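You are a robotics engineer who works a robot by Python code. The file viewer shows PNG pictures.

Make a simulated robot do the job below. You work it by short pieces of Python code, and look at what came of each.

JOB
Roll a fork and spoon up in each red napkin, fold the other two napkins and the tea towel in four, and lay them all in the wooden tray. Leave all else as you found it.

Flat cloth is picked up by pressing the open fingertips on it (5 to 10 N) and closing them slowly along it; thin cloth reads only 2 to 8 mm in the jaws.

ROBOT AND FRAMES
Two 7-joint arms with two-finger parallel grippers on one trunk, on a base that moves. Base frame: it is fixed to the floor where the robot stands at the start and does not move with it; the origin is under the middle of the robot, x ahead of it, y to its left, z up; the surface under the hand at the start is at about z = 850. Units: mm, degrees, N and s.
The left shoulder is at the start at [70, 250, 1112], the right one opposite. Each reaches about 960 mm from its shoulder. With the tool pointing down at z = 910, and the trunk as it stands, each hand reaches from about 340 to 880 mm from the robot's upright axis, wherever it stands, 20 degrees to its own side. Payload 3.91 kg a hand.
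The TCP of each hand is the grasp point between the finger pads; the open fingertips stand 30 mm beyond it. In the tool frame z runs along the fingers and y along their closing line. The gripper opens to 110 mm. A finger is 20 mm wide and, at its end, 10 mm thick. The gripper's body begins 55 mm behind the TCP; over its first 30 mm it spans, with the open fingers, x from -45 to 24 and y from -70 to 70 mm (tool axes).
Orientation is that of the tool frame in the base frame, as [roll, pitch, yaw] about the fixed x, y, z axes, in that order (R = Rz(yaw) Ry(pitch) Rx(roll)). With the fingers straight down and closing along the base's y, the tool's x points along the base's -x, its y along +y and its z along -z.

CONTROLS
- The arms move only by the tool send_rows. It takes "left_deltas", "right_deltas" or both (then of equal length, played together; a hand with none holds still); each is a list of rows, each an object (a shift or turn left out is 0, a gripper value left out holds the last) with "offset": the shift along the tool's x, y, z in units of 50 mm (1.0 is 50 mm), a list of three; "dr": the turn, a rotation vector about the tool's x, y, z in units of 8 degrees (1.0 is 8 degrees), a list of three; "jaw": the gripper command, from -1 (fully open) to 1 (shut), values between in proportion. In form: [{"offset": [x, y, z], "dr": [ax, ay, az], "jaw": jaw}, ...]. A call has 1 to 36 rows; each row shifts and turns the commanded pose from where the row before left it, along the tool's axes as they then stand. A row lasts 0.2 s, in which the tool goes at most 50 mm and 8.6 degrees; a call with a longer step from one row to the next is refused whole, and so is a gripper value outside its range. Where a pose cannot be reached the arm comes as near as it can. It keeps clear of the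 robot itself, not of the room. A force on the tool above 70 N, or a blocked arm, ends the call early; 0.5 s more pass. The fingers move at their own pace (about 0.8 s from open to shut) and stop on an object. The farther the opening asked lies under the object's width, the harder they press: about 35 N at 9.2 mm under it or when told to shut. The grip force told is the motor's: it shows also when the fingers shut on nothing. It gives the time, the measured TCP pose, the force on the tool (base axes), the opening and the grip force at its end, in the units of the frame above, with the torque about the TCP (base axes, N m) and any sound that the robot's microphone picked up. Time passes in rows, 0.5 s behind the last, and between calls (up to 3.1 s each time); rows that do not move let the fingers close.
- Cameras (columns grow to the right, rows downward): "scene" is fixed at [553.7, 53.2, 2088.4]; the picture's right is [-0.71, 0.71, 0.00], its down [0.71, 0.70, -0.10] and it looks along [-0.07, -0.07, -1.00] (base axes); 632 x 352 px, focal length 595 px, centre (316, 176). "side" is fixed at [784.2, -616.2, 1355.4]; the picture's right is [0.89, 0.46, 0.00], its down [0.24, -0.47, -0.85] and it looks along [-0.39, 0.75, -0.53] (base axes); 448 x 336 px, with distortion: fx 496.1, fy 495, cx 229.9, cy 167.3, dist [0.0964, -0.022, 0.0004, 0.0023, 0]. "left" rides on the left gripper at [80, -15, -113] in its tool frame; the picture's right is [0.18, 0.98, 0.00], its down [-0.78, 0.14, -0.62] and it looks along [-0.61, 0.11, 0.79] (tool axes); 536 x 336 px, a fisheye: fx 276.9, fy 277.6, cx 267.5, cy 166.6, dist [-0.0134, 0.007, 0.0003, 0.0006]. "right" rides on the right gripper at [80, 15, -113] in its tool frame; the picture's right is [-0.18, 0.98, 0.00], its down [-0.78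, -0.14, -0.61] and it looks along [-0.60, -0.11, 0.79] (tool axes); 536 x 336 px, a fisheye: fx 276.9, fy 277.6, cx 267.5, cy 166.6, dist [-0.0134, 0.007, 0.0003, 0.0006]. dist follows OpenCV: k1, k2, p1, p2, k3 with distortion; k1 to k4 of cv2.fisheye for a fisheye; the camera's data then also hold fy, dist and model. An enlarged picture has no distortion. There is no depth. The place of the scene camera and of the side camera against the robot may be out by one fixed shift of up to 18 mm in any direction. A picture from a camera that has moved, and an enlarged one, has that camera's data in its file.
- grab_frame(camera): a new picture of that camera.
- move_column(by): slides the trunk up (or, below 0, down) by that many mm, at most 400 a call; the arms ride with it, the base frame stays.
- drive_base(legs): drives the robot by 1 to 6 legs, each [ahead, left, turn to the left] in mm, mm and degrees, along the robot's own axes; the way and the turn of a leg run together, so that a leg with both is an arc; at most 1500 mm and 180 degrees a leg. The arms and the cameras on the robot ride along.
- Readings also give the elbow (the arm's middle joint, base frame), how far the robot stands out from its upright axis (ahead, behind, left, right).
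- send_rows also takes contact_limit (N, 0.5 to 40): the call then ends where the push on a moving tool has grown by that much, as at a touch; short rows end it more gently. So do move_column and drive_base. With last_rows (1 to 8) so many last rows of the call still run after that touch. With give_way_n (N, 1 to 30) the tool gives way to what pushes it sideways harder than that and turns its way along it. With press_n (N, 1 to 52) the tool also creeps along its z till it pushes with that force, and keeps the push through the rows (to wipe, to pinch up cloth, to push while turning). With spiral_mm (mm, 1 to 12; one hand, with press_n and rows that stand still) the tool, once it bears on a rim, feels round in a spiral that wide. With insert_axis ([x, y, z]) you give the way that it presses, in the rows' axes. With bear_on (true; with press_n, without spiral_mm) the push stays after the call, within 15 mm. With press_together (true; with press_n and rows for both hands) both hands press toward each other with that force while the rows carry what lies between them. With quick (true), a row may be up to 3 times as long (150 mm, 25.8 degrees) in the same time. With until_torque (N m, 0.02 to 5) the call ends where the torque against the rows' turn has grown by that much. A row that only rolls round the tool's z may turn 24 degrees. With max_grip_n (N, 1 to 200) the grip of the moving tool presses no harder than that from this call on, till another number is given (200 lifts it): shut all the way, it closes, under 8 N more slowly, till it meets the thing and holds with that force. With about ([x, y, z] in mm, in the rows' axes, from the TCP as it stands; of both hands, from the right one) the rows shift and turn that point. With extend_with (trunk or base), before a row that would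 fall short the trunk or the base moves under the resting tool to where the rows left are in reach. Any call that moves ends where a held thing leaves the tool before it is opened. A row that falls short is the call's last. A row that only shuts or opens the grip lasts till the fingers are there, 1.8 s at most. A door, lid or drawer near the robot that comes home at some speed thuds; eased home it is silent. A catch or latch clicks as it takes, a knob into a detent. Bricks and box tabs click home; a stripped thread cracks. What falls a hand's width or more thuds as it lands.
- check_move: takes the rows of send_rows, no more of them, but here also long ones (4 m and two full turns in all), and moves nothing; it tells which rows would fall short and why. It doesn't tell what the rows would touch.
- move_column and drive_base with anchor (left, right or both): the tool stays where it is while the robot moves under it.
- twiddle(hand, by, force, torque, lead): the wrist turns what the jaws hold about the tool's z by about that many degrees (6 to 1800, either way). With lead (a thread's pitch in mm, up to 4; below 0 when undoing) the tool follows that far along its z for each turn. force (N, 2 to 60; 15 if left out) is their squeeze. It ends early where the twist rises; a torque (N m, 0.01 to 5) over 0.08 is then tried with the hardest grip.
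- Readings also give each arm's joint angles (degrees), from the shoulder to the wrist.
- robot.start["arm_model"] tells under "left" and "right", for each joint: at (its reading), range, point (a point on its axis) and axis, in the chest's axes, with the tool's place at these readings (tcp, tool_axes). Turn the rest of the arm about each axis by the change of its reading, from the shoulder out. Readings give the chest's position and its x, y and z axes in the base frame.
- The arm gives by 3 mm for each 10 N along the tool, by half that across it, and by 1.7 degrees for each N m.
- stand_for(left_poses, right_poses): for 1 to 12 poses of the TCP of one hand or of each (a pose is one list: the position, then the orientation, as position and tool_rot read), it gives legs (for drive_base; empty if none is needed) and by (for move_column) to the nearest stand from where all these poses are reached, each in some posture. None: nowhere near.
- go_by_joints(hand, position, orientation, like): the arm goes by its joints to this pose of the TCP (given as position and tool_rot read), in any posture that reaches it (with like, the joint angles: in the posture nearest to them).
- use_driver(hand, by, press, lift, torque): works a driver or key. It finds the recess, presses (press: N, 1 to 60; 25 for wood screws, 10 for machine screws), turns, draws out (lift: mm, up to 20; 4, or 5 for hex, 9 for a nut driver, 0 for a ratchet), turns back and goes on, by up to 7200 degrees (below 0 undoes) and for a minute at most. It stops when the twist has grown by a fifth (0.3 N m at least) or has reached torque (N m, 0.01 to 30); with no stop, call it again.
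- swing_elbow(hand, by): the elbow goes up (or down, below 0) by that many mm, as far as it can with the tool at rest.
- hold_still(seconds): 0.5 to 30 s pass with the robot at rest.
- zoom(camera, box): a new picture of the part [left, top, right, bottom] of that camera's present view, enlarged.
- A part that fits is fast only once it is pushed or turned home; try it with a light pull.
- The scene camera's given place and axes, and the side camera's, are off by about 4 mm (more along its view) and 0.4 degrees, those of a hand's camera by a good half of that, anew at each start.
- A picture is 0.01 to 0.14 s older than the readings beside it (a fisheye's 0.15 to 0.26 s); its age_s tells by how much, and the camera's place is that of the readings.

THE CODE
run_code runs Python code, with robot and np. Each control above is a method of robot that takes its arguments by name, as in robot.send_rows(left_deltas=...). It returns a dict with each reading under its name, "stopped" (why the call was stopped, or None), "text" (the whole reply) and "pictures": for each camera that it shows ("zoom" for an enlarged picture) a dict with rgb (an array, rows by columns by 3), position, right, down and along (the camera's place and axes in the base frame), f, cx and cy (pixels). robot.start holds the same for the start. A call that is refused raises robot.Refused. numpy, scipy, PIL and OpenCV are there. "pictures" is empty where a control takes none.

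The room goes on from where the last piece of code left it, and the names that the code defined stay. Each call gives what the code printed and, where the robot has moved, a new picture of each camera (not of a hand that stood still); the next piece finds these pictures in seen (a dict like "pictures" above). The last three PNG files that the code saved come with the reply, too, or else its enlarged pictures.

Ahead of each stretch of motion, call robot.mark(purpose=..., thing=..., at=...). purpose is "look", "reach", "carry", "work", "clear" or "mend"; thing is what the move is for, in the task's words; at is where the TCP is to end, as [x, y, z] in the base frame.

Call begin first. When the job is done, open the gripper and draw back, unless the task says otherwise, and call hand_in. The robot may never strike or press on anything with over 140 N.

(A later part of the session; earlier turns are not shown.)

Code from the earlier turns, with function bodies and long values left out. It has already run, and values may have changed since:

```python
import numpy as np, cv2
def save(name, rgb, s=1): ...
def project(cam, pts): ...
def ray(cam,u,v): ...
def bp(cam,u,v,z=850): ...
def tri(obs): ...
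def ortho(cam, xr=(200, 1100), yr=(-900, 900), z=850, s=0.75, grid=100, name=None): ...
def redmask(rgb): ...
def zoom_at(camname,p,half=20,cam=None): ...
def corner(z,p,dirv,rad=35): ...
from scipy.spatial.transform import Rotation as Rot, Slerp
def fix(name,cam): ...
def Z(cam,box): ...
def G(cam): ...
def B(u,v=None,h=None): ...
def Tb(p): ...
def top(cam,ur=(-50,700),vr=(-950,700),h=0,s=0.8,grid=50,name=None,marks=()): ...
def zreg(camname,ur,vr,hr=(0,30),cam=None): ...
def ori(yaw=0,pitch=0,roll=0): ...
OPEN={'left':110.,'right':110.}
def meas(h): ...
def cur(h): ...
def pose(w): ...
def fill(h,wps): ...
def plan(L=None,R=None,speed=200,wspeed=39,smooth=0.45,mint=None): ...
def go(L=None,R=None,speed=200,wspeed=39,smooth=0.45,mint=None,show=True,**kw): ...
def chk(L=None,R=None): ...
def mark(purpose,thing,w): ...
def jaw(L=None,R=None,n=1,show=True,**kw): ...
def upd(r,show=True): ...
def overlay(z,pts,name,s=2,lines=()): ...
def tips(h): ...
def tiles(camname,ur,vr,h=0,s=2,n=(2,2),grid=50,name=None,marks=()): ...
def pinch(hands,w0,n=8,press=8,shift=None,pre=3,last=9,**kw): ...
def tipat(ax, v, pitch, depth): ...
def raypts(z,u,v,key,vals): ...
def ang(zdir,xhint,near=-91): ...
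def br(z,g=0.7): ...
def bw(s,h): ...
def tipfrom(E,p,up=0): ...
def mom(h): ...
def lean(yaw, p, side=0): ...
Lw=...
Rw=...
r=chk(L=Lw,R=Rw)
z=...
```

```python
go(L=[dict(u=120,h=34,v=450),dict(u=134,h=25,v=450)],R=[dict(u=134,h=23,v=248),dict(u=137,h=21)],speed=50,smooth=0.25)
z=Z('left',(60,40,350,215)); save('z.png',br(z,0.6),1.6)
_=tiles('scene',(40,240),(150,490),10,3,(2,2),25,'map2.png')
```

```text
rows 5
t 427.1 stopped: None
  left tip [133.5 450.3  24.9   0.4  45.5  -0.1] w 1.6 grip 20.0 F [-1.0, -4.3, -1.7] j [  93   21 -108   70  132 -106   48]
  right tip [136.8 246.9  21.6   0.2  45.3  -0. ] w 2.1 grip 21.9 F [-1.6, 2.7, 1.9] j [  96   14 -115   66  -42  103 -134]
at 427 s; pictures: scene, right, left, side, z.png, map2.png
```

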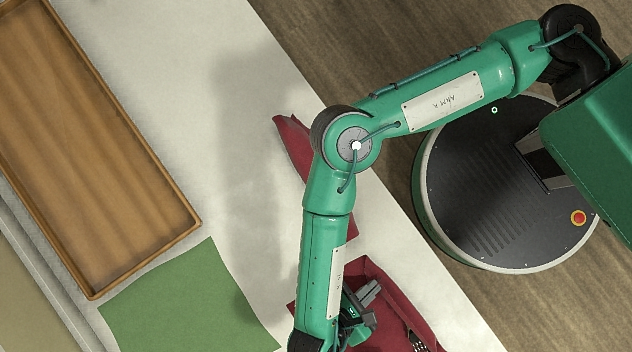

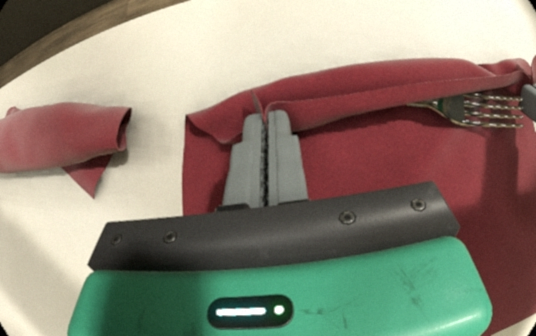

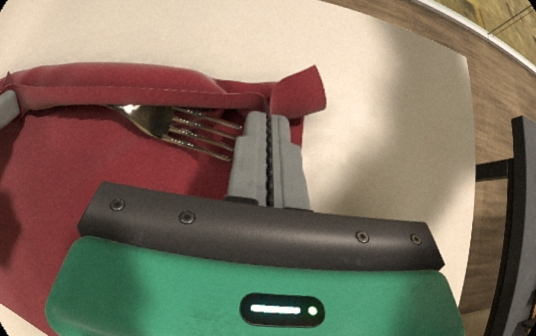

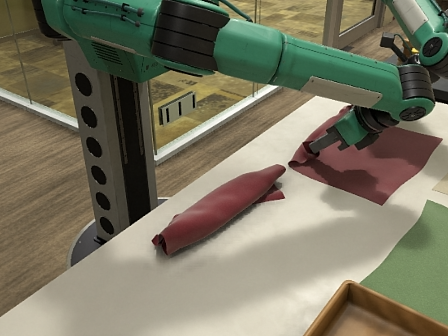

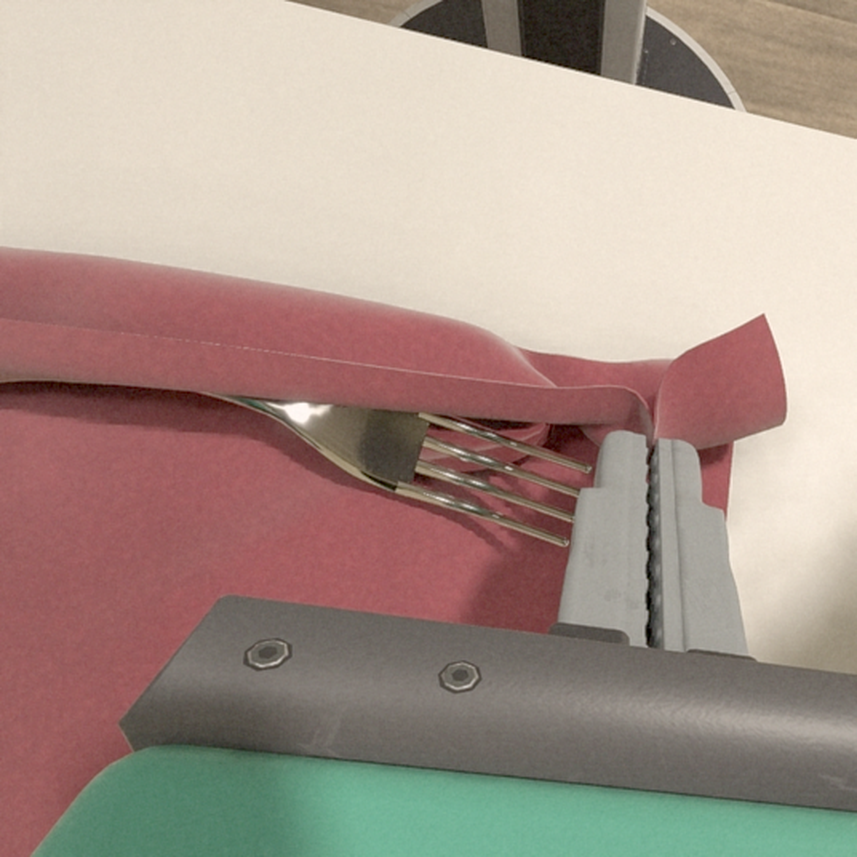

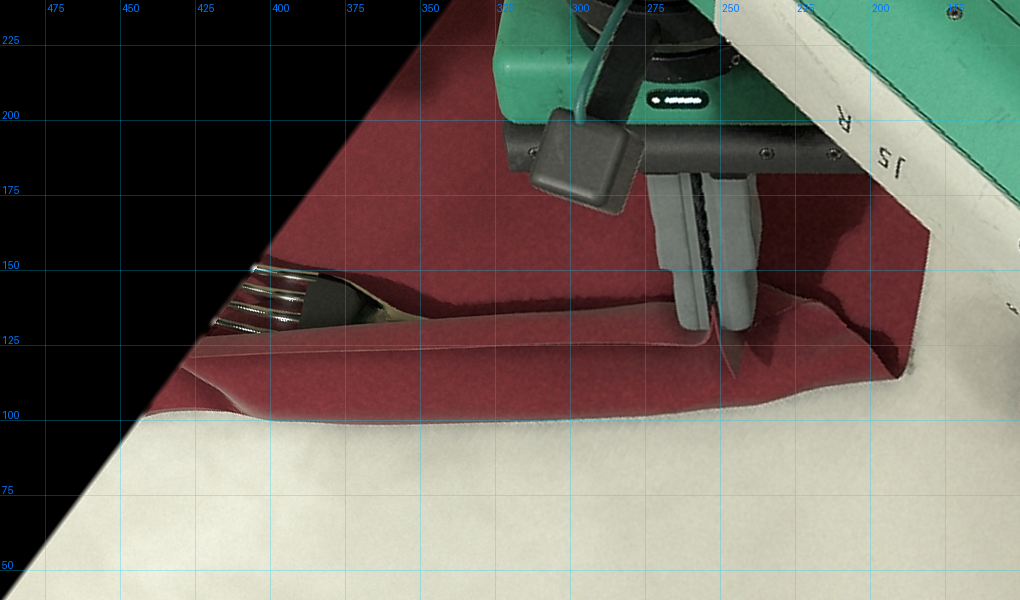

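```python
mark('clear','left red napkin',(180,226,62,0,40,0))
go(L=[dict(w=30,v=462,du=3),dict(u=178,h=66,pitch=40,w=40)],R=[dict(w=46,v=227,du=3),dict(u=180,h=62,pitch=40,w=50)],speed=110,mint=[0.6,0.3],smooth=0.25,show=False)
zl=Z('left',(60,20,380,215)); save('z.png',br(zl,0.6),1.4)
_=top(dict(zl,rgb=br(zl,0.6)),(70,200),(330,500),8,5,25,'t.png')
_=tiles('side',(60,350),(150,500),2,2.5,(2,2),25,'map.png')
```

```text
at 430 s; pictures: scene, right, left, side, z.png, t.png, map.png
```

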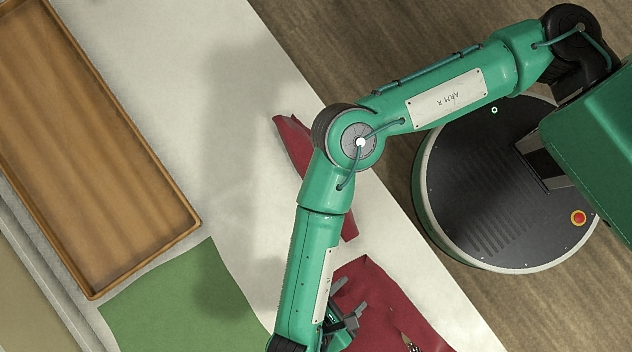

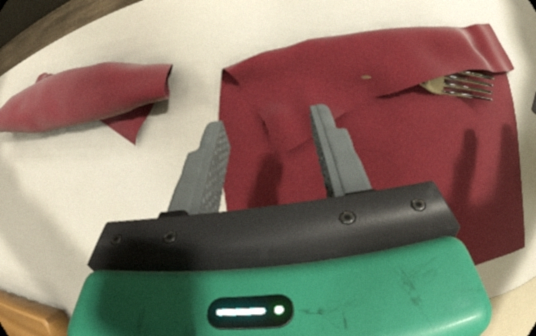

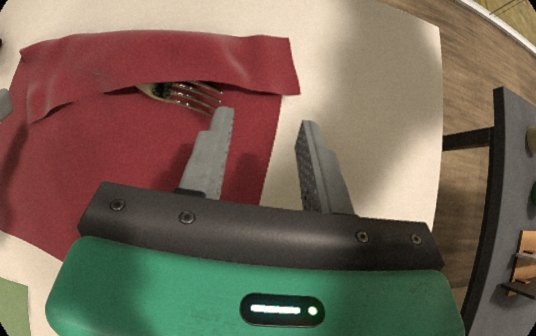

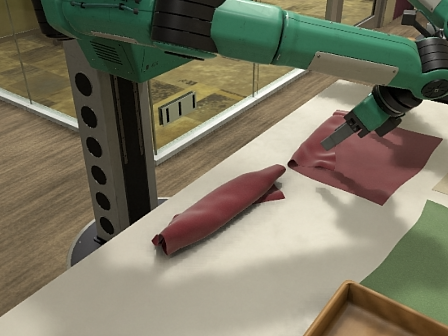

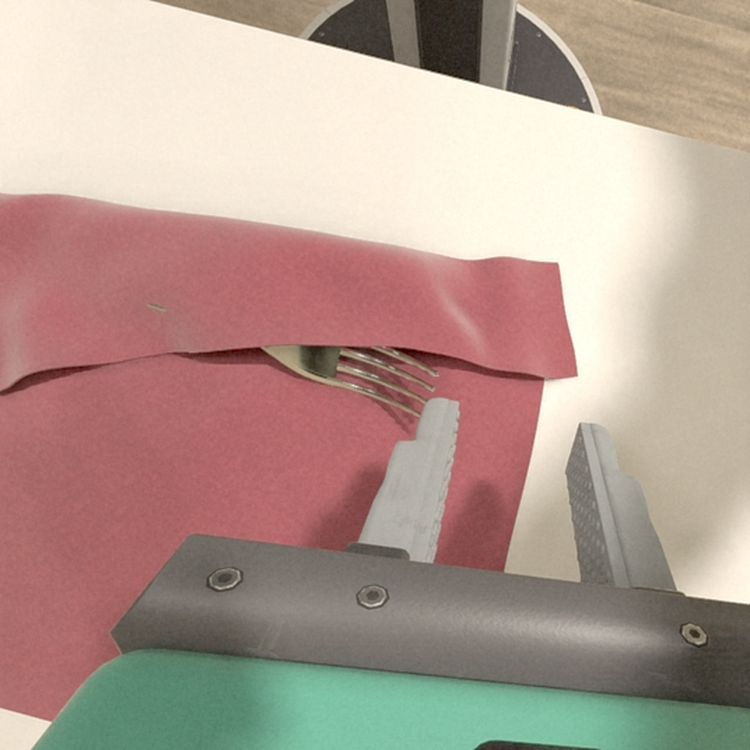

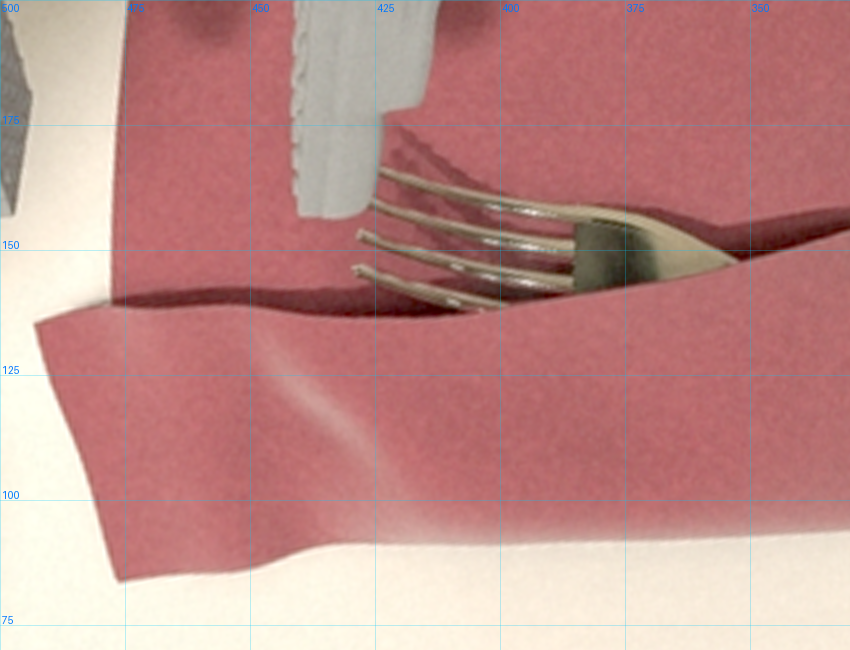

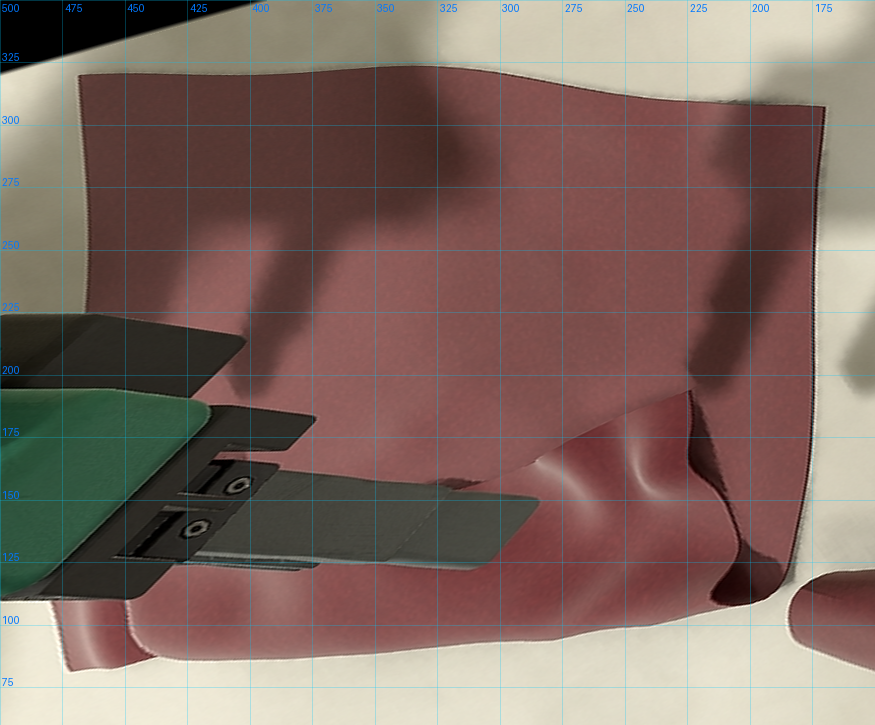

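```python
Lw=[dict(u=270,v=445,h=55,pitch=28,w=53,yaw=0,roll=0),dict(u=306,v=440,h=24,pitch=22)]
Rw=[dict(u=262,v=212,h=55,pitch=28,w=53,yaw=0,roll=0),dict(u=295,v=207,h=24,pitch=22)]
r=chk(Lw+[dict(u=150,h=130,pitch=-10),dict(u=50,h=20,pitch=-45)],Rw+[dict(u=150,h=130,pitch=-10),dict(u=50,h=20,pitch=-45)])
mark('reach','left red napkin',(306,440,3,0,22,0))
go(L=Lw,R=Rw,speed=140)
a=top(G('left'),(220,350),(380,520),0,4,25,marks=tips('left')); b=top(G('right'),(220,350),(140,280),0,4,25,marks=tips('right')); save('t.png',np.hstack([a,b]))
_=tiles('side',(60,350),(150,500),1,2.5,(2,2),25,'map.png',marks=tips('left')+tips('right'))
```

```text
every row is in reach
rows 8
t 432.5 stopped: None
  left tip [306.3 440.3  25.   -0.2  21.9   0.2] w 52.3 grip 0.1 F [-0.5, -0.2, -0.7] j [  94    4 -112   34  120 -101   27]
  right tip [294.4 207.5  24.7  -0.2  22.2   0.2] w 52.4 grip 0.0 F [-1.3, 0.3, 0.9] j [  96    7 -116   41  -55   98 -151]
at 433 s; pictures: scene, right, left, side, t.png, map.png
```

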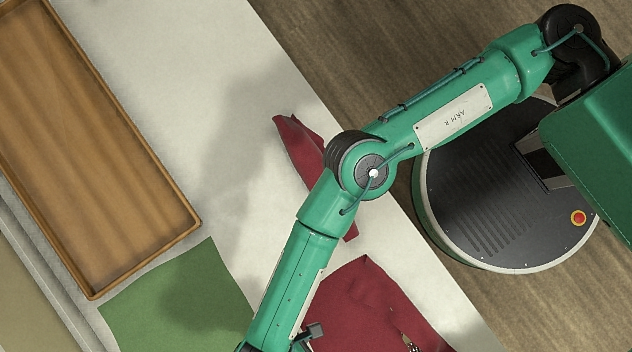

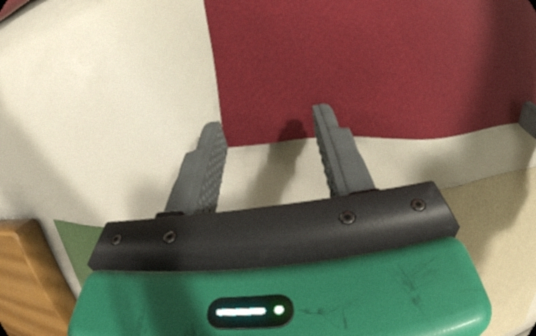

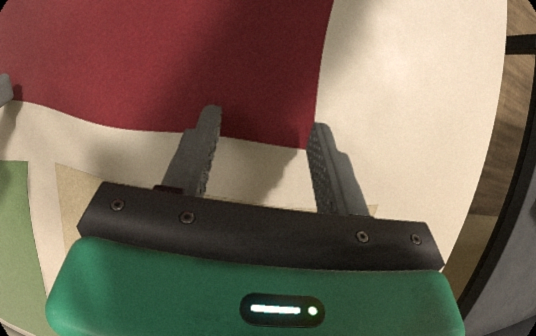

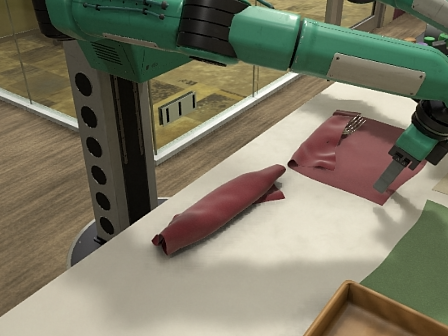

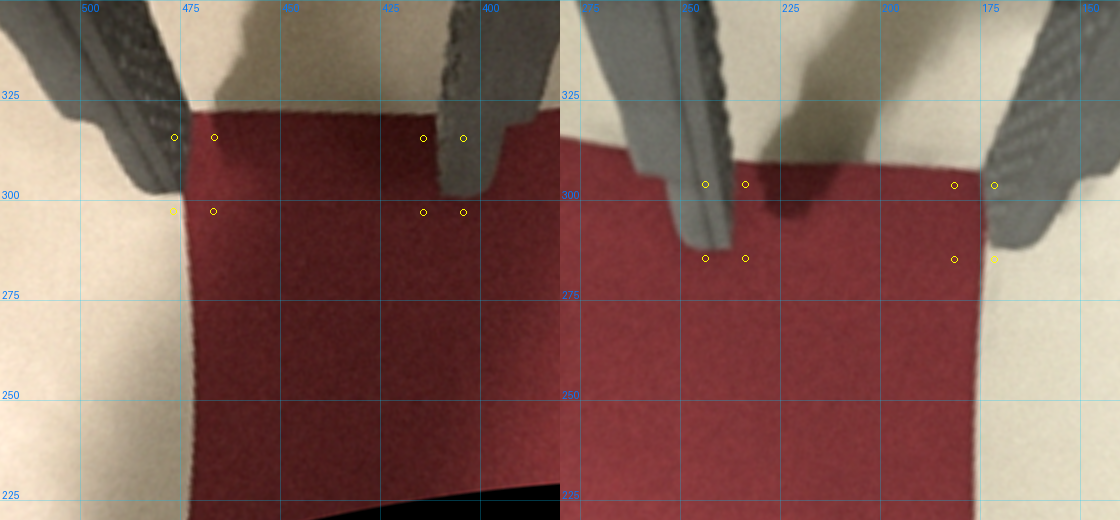

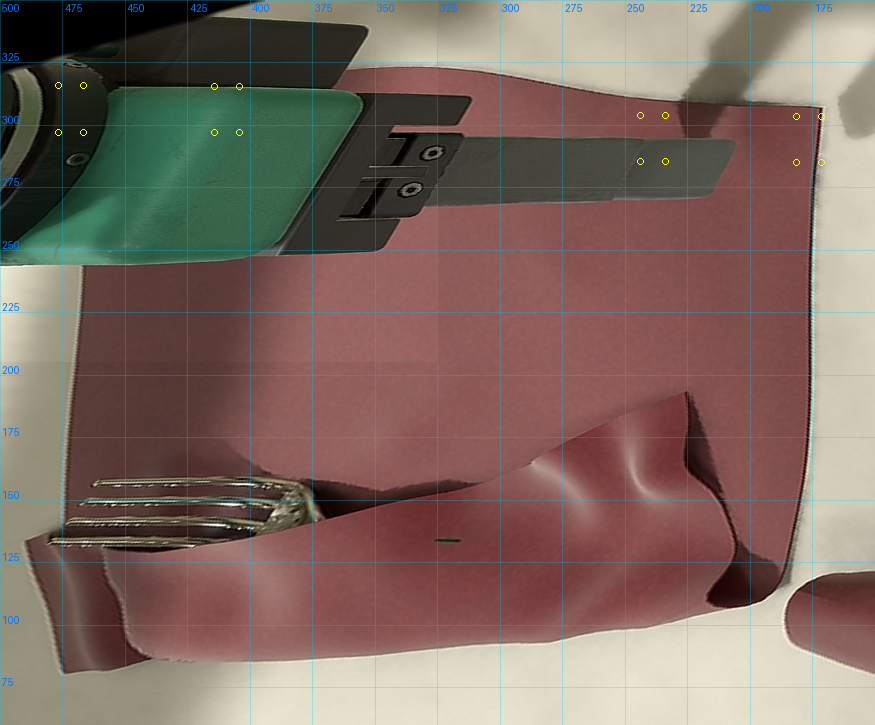

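```python
go(L=[dict(u=305.5,v=440,h=4.5,yaw=0,roll=0,pitch=22,w=53)],R=[dict(u=292,v=207,h=4,yaw=0,roll=0,pitch=22,w=53)],speed=60,smooth=0.25,show=False)
pinch(['left','right'],53,n=8,press=8,pre=3,shift={'left':(0,-13),'right':(0,13)},max_grip_n=25)
a=br(Z('left',(190,60,350,200)),0.6); b=br(Z('right',(190,60,350,200)),0.7); save('z.png',np.hstack([a,b]),1.1)
```

```text
t 436.8 stopped: None
  left tip [303.1 426.2   3.5  -0.   21.9  -0.2] w 11.6 grip 22.0 F [-0.3, -0.6, 7.4] j [  92    3 -110   33  118 -100   28]
  right tip [289.9 220.8   2.1  -0.1  21.8   0.2] w 2.0 grip 21.6 F [-0.9, 1.2, 7.5] j [  94    6 -116   41  -56   96 -150]
at 437 s; pictures: scene, right, left, side, z.png
```

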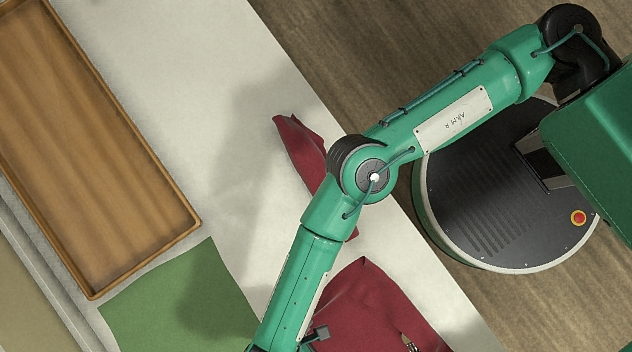

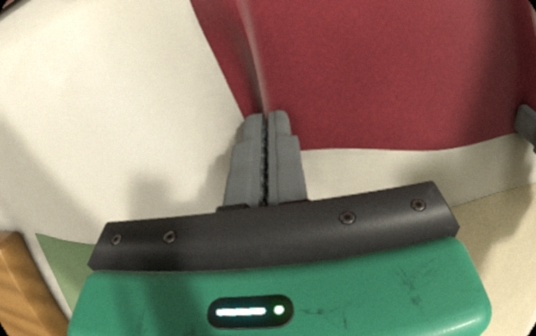

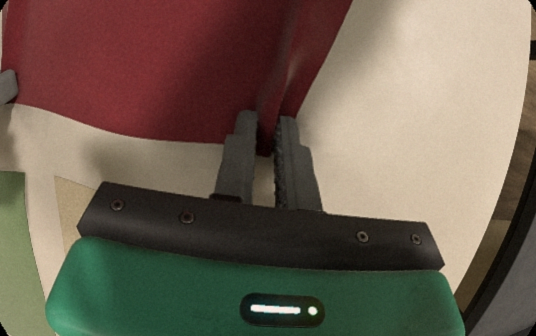

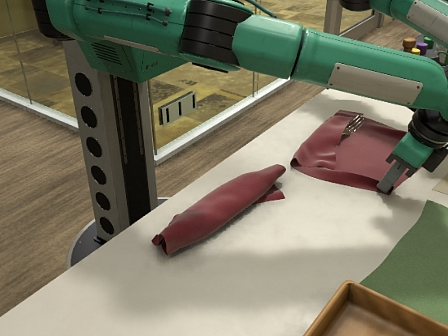

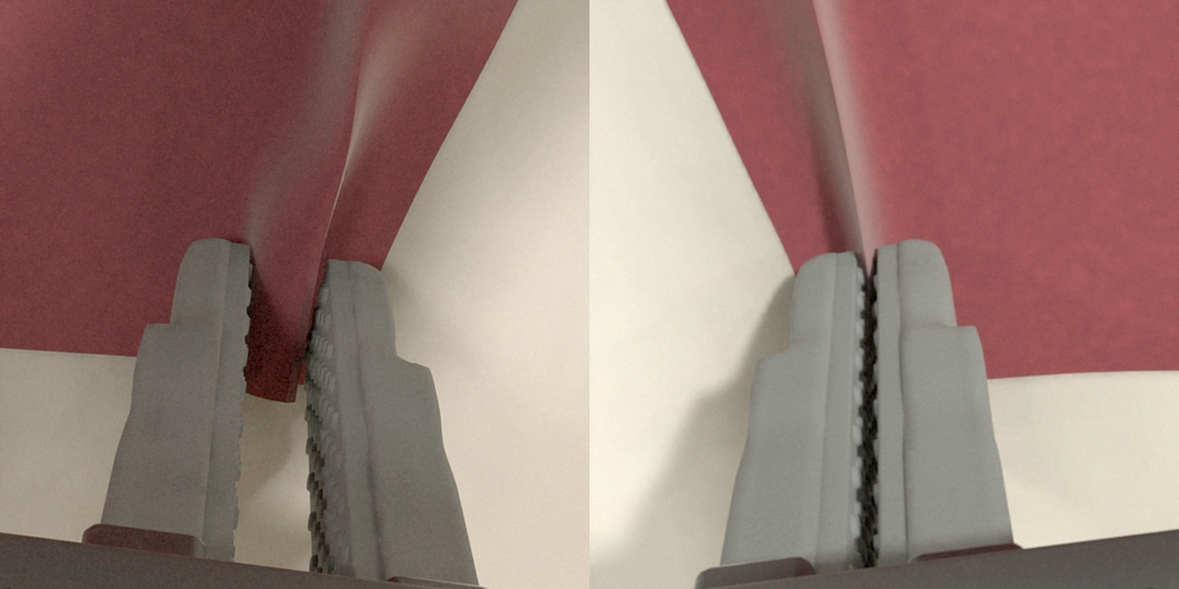

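```python
def tipnear(E,p):
    a=np.radians(p); return dict(u=E[0]+10*np.cos(a),h=E[1]-10*np.sin(a),pitch=p)
Lw=[dict(tipnear(E,p),v=426) for E,p in [((278,52),15),((228,112),2),((155,134),-12),((88,112),-25),((48,62),-36),((38,22),-43),((40,4),-45)]]
Rw=[dict(tipnear(E,p),v=222) for E,p in [((266,48),15),((218,105),2),((148,127),-12),((84,106),-25),((45,60),-36),((35,22),-43),((36,4),-45)]]
r=chk(Lw,Rw)
if 'every row' in r['text']:
    mark('work','left red napkin',(47,426,11,0,-45,0))
    go(L=Lw,R=Rw,speed=130)
    z=zreg('side',(0,180),(170,500),(0,40)); save('z1.png',br(z),1.8)
    _=tiles('scene',(-10,200),(150,490),12,3,(2,2),25,'map2.png')
```

```text
every row is in reach
rows 19
t 441.0 stopped: None
  left tip [ 45.9 425.6   7.2  -0.2 -44.9  -0.1] w 11.4 grip 21.0 F [-1.0, -3.2, 2.9] j [ 107   22 -127  140   37  -84  130]
  right tip [ 41.9 221.3   8.8   0.1 -45.6   0.7] w 2.0 grip 21.6 F [2.2, 2.6, 6.4] j [ 112   20 -133  142 -145   81  -45]
at 441 s; pictures: scene, right, left, side, z1.png, map2.png
```

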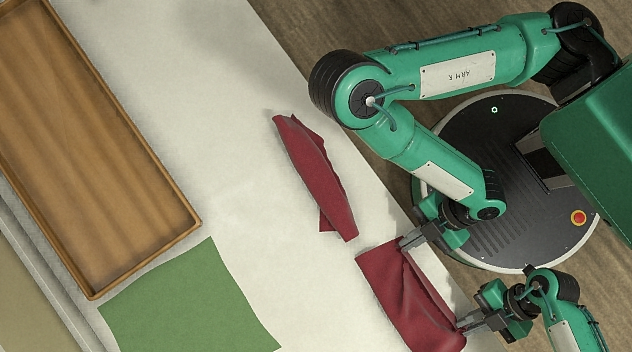

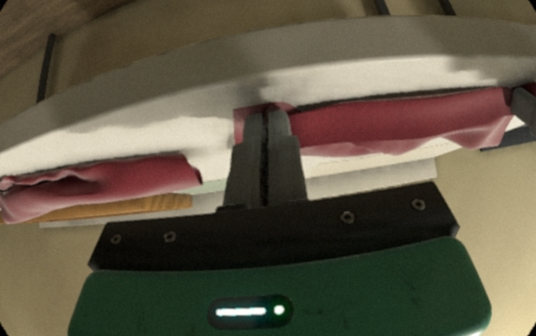

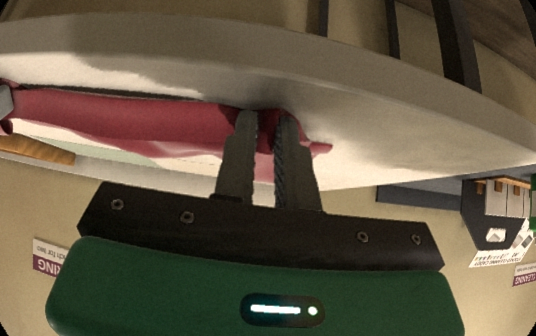

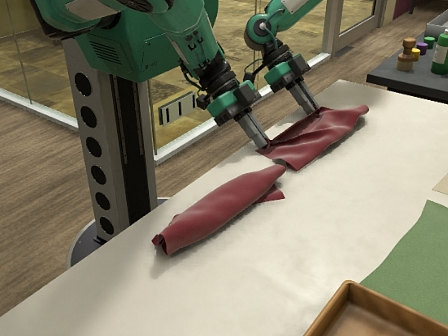

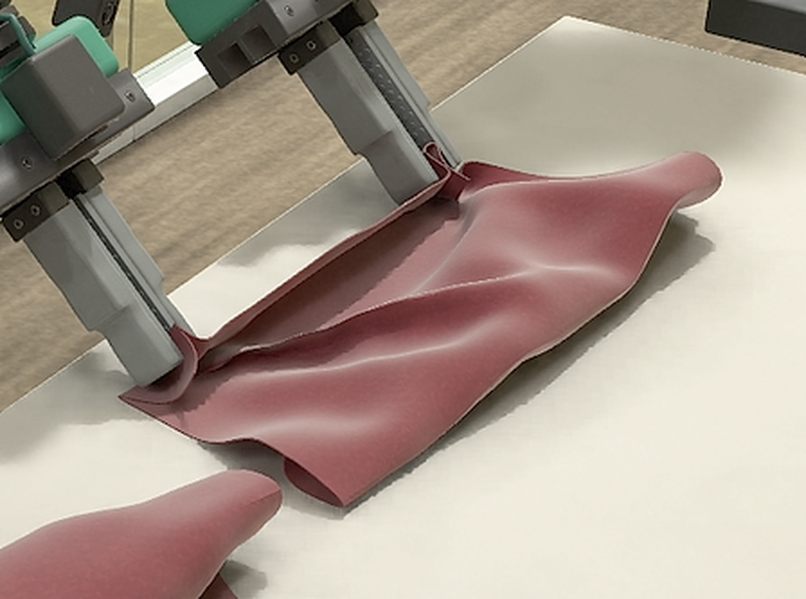

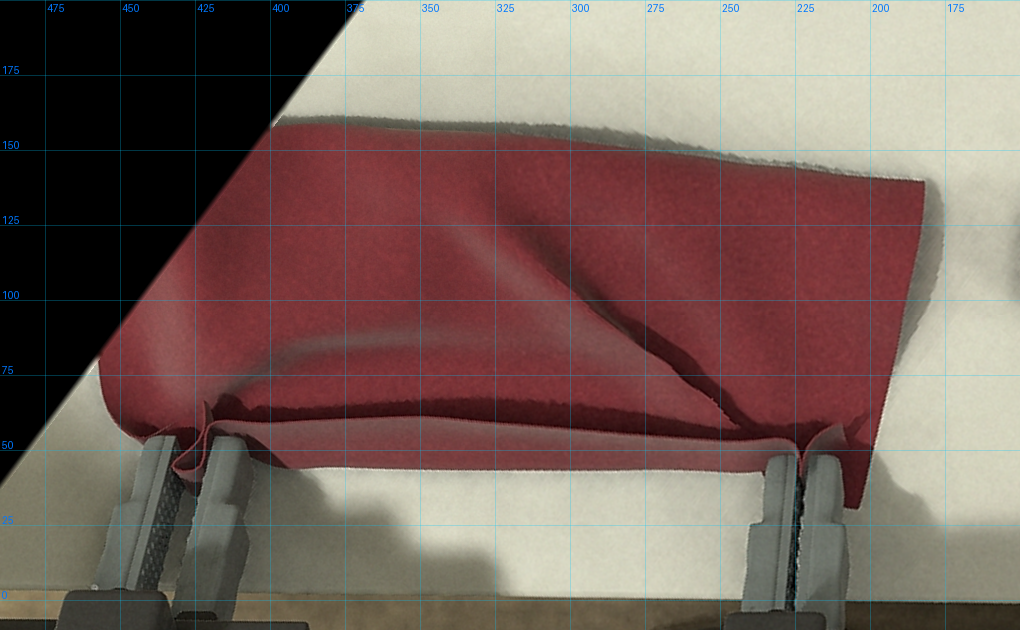

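```python
OPEN['left']=10; OPEN['right']=2
mark('clear','left red napkin',(15,448,50,0,-40,0))
go(L=[dict(w=52,v=448,h=6.5),dict(u=14,h=48,pitch=-38)],R=[dict(w=50,v=198,h=8.5),dict(u=10,h=50,pitch=-38)],speed=100,mint=[0.9,0.3],smooth=0.2,show=False)
Lw=[dict(u=80,v=458,h=75,pitch=-12,yaw=-50,w=76),dict(u=126,v=459,h=55,pitch=0,yaw=-92,roll=0,w=90)]
Rw=[dict(u=76,v=200,h=75,pitch=-12,yaw=-50,w=56),dict(u=120,v=203,h=48,pitch=0,yaw=-92,roll=0,w=62)]
r=chk(Lw,Rw)
mark('reach','left red napkin',(126,459,1,-92,0,0))
go(L=Lw,R=Rw,speed=150)
z=zreg('side',(0,180),(170,500),(0,40)); save('z1.png',br(z),1.8)
_=tiles('scene',(-10,200),(150,490),12,3,(2,2),25,'map2.png')
a=top(G('left'),(10,200),(380,520),10,4,25,marks=tips('left')); b=top(G('right'),(10,200),(150,290),6,4,25,marks=tips('right')); save('t.png',br({'rgb':np.hstack([a,b])}))
```

```text
every row is in reach
rows 16
t 447.7 stopped: None
  left tip [126.2 458.3  54.4 -92.   -0.    0.2] w 90.5 grip 0.1 F [-0.5, 0.0, 0.2] j [ 115   31 -119  107  106  -70  -24]
  right tip [119.9 202.   47.9 -92.1   0.2   0. ] w 62.1 grip 0.0 F [-0.9, 0.1, 0.4] j [ 111   33 -114  108  -77   73  -18]
at 448 s; pictures: scene, right, left, side, z1.png, map2.png, t.png
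```

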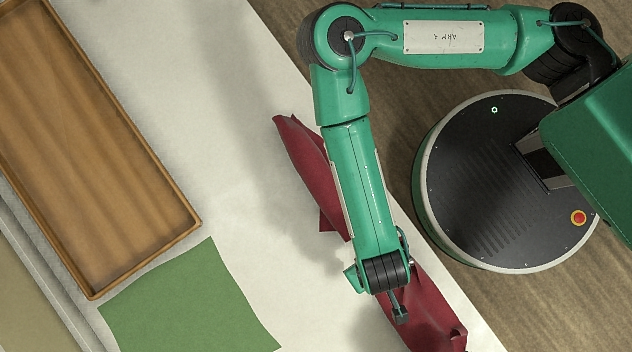

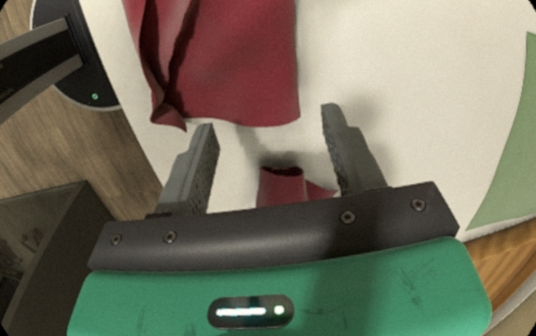

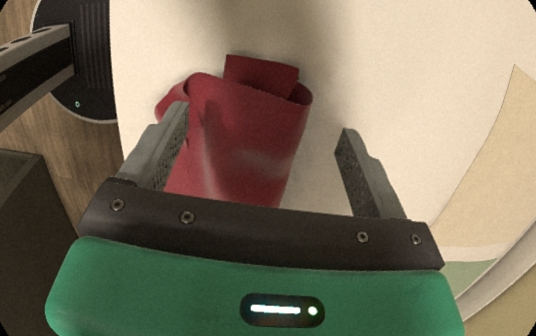

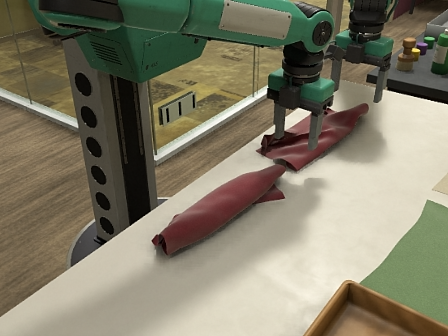

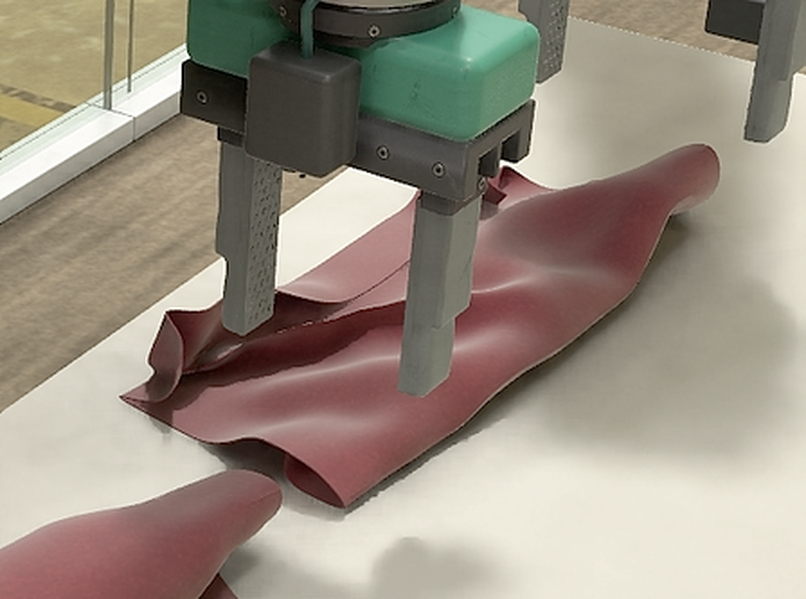

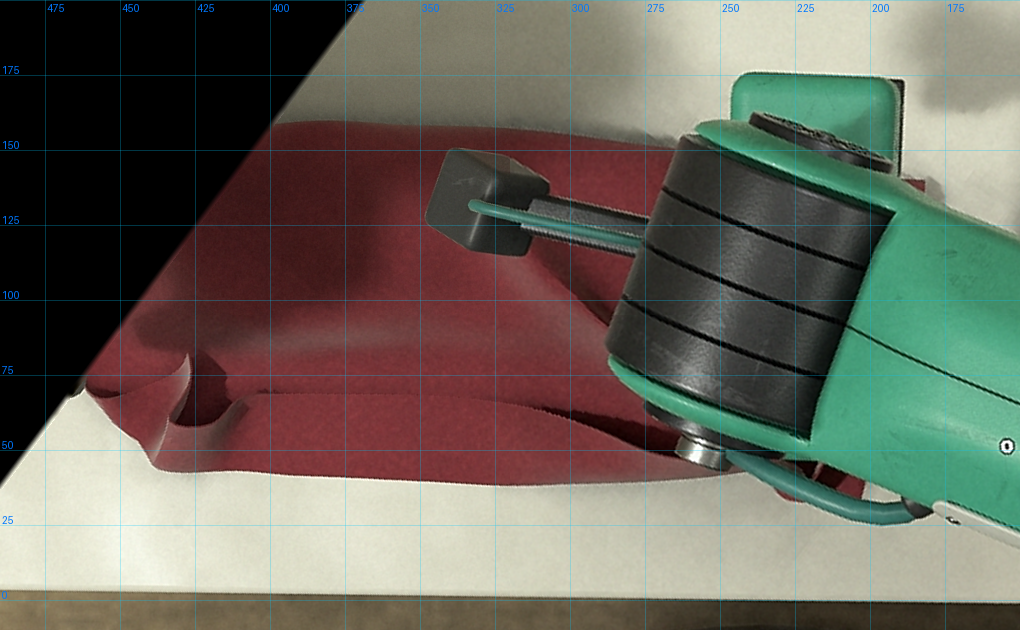

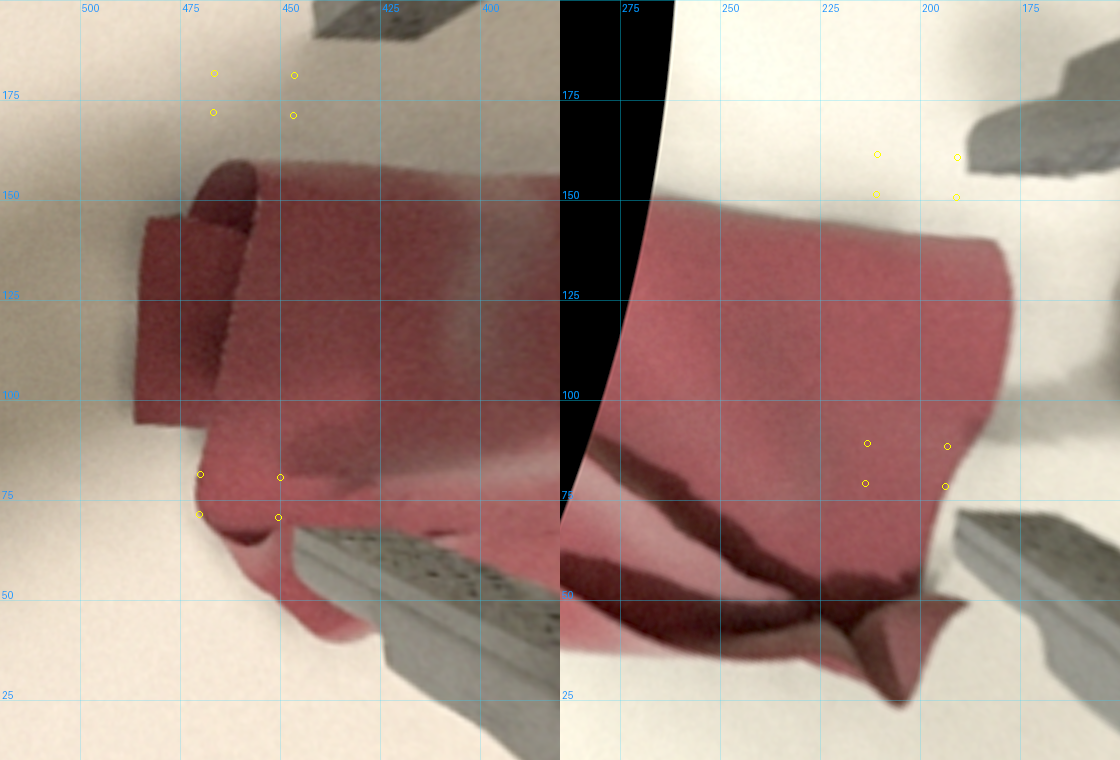

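```python
go(L=[dict(u=126,v=461,h=1,w=82,yaw=-91)],R=[dict(u=121,v=205,h=0.5,w=56,yaw=-93)],speed=75,smooth=0.25,show=False)
pinch(['left','right'],{'left':82,'right':56},n=7,press=5,pre=2,last=14,shift={'left':(2,0),'right':(2,0)},max_grip_n=25)
z=zreg('side',(0,180),(170,500),(0,40)); save('z1.png',br(z),1.6)
a=br(Z('left',(170,50,370,220)),0.6); b=br(Z('right',(150,0,370,200)),0.7); save('z.png',np.hstack([a,b]),1.1)
```

```text
t 467.7 stopped: None
  left tip [128.3 460.6   0.1 -91.2  -0.2  -0.3] w 3.2 grip 22.3 F [0.1, -0.3, 4.7] j [ 110   31 -121  107  101  -65  -22]
  right tip [123.2 205.4  -0.4 -92.9   0.2   0. ] w 5.9 grip 21.0 F [-0.7, 0.0, 5.2] j [ 106   32 -116  107  -82   69  -16]
at 469 s; pictures: scene, right, left, side, z1.png, z.png
```

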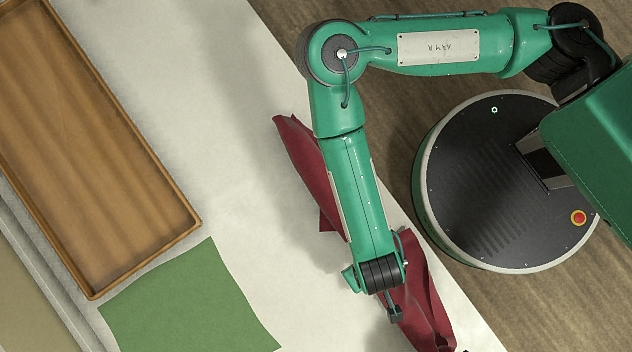

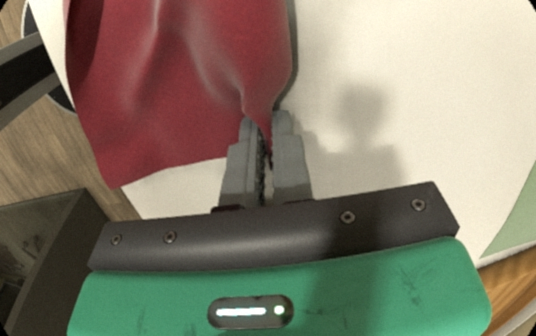

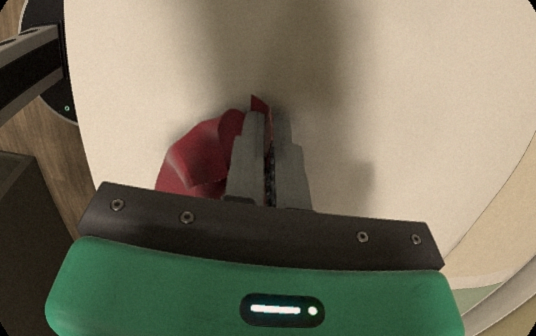

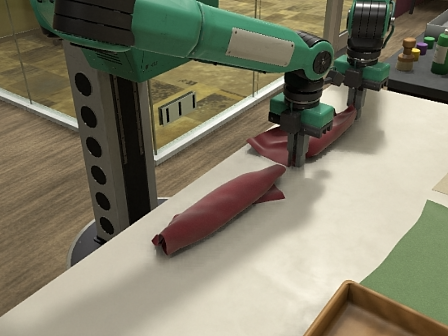

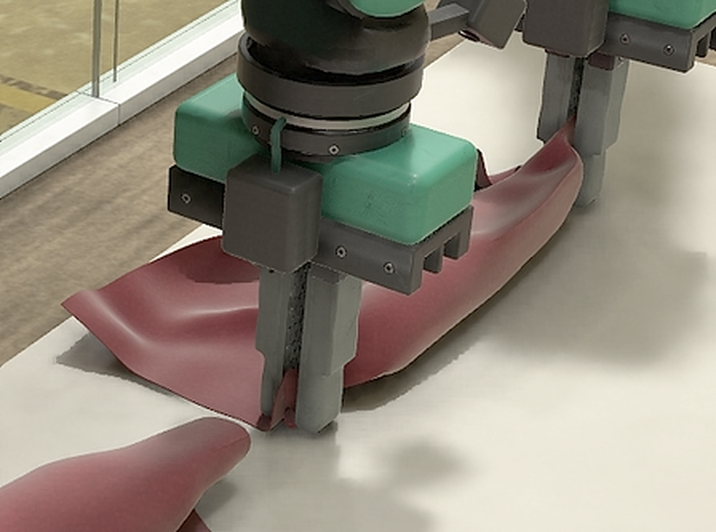

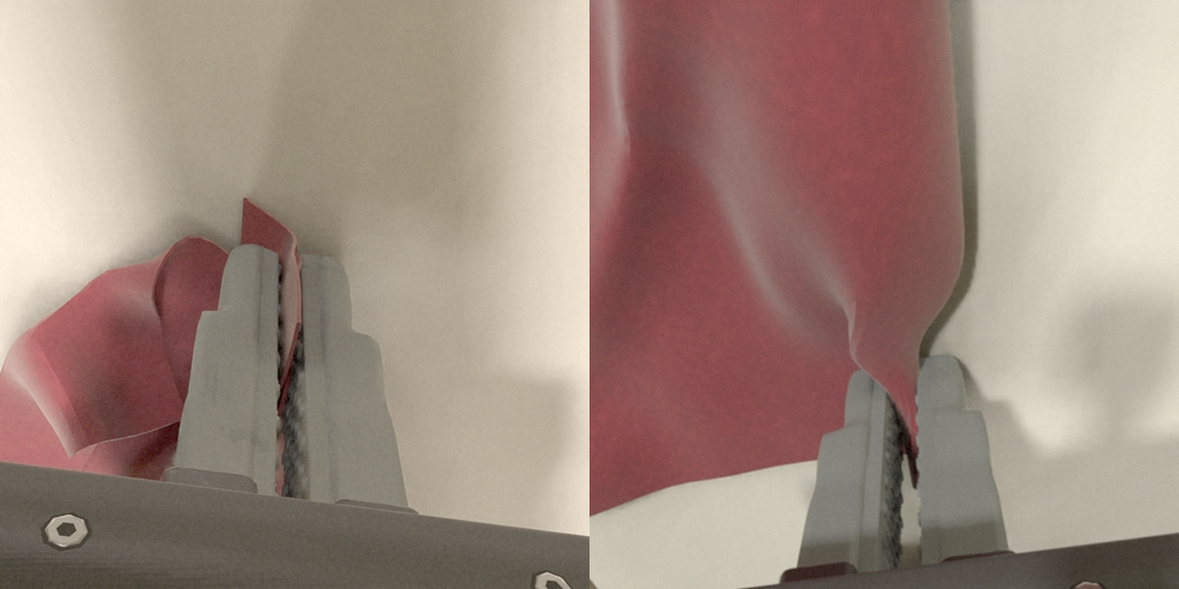

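```python
mark('work','left red napkin',(225,204,98,-92,-28,0))
go(L=[dict(u=140,h=40,v=461.5,pitch=-6),dict(u=225,h=92,v=462,pitch=-28)],R=[dict(u=136,h=42,v=204,pitch=-6),dict(u=222,h=100,v=203.5,pitch=-28)],speed=120)
z=zreg('side',(130,260),(170,500),(0,120)); save('z1.png',br(z),1.8)
```

```text
rows 8
t 471.3 stopped: None
  left tip [225.5 462.4  89.1 -91.3 -27.6  -0. ] w 3.2 grip 22.0 F [-0.6, -1.0, 0.3] j [ 118   31 -122  108   79  -60  -12]
  right tip [221.9 203.6  98.5 -93.1 -27.9   0.1] w 3.2 grip 19.9 F [0.1, 0.9, -0.3] j [ 114   32 -116  108 -103   65   -8]
at 471 s; pictures: scene, right, left, side, z1.png
```

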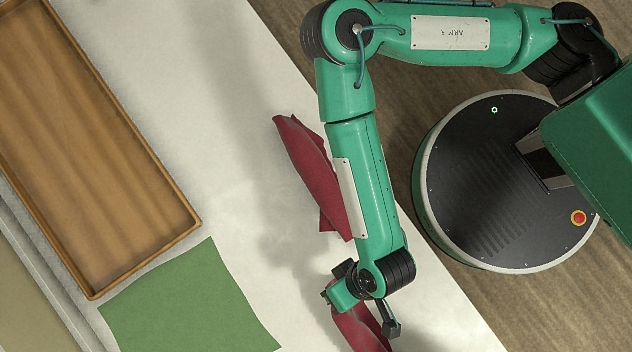

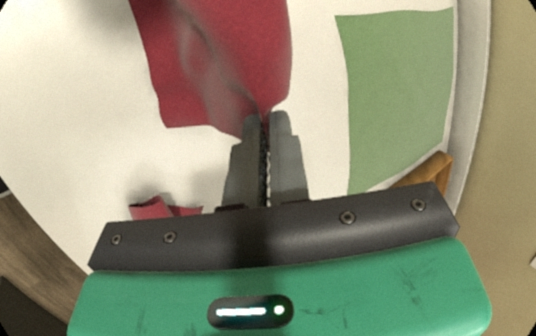

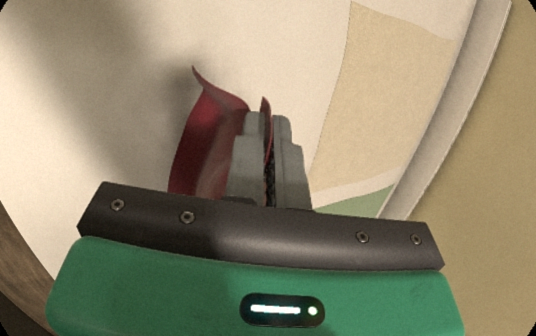

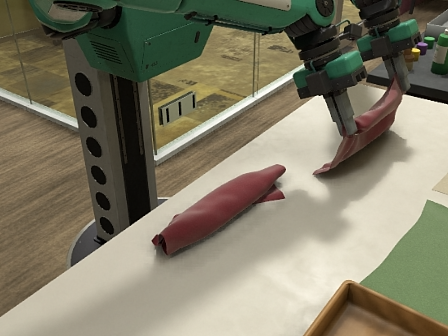

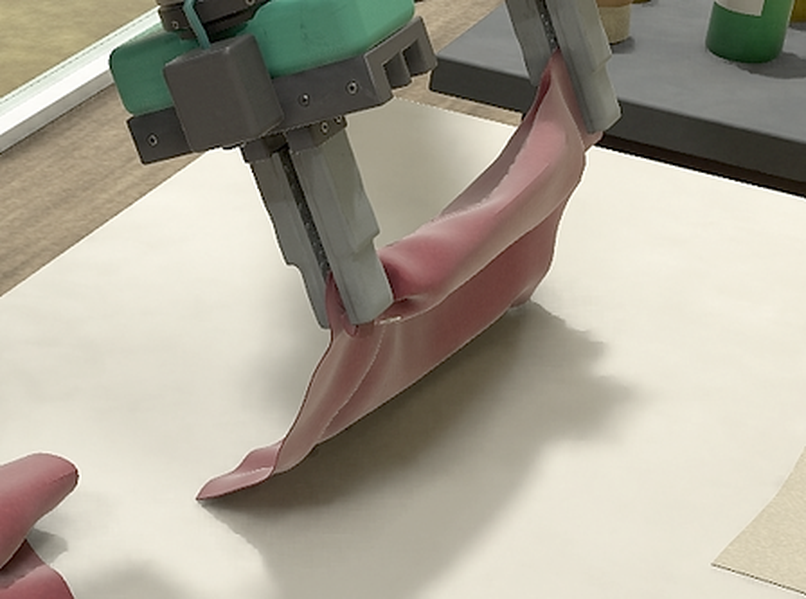

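```python
z=zreg('side',(200,240),(195,260),(70,110)); save('z0.png',br(z),1.2)
pth=[(205,128,-25),(165,100,-5),(118,58,20),(92,30,38),(92,17,45)]
go(L=[dict(u=u+2,h=h-(8 if h>40 else 0),pitch=p) for u,h,p in pth],R=[dict(u=u,h=h,pitch=p) for u,h,p in pth],speed=110)
z=zreg('side',(40,220),(170,500),(0,50)); save('z1.png',br(z),1.8)
_=tiles('scene',(20,240),(150,490),12,3,(2,2),25,'map2.png')
```

```text
rows 13
t 475.1 stopped: None
  left tip [ 94.  462.1  16.5 -91.1  44.7  -0. ] w 3.2 grip 22.7 F [-1.2, -2.5, -2.2] j [  99   24 -117   81  136  -98  -43]
  right tip [ 92.9 202.7  16.5 -93.   44.9  -0.1] w 3.2 grip 20.2 F [-1.6, 1.7, 1.5] j [  96   24 -112   80  -46  100  -36]
at 475 s; pictures: scene, right, left, side, z0.png, z1.png, map2.png
```

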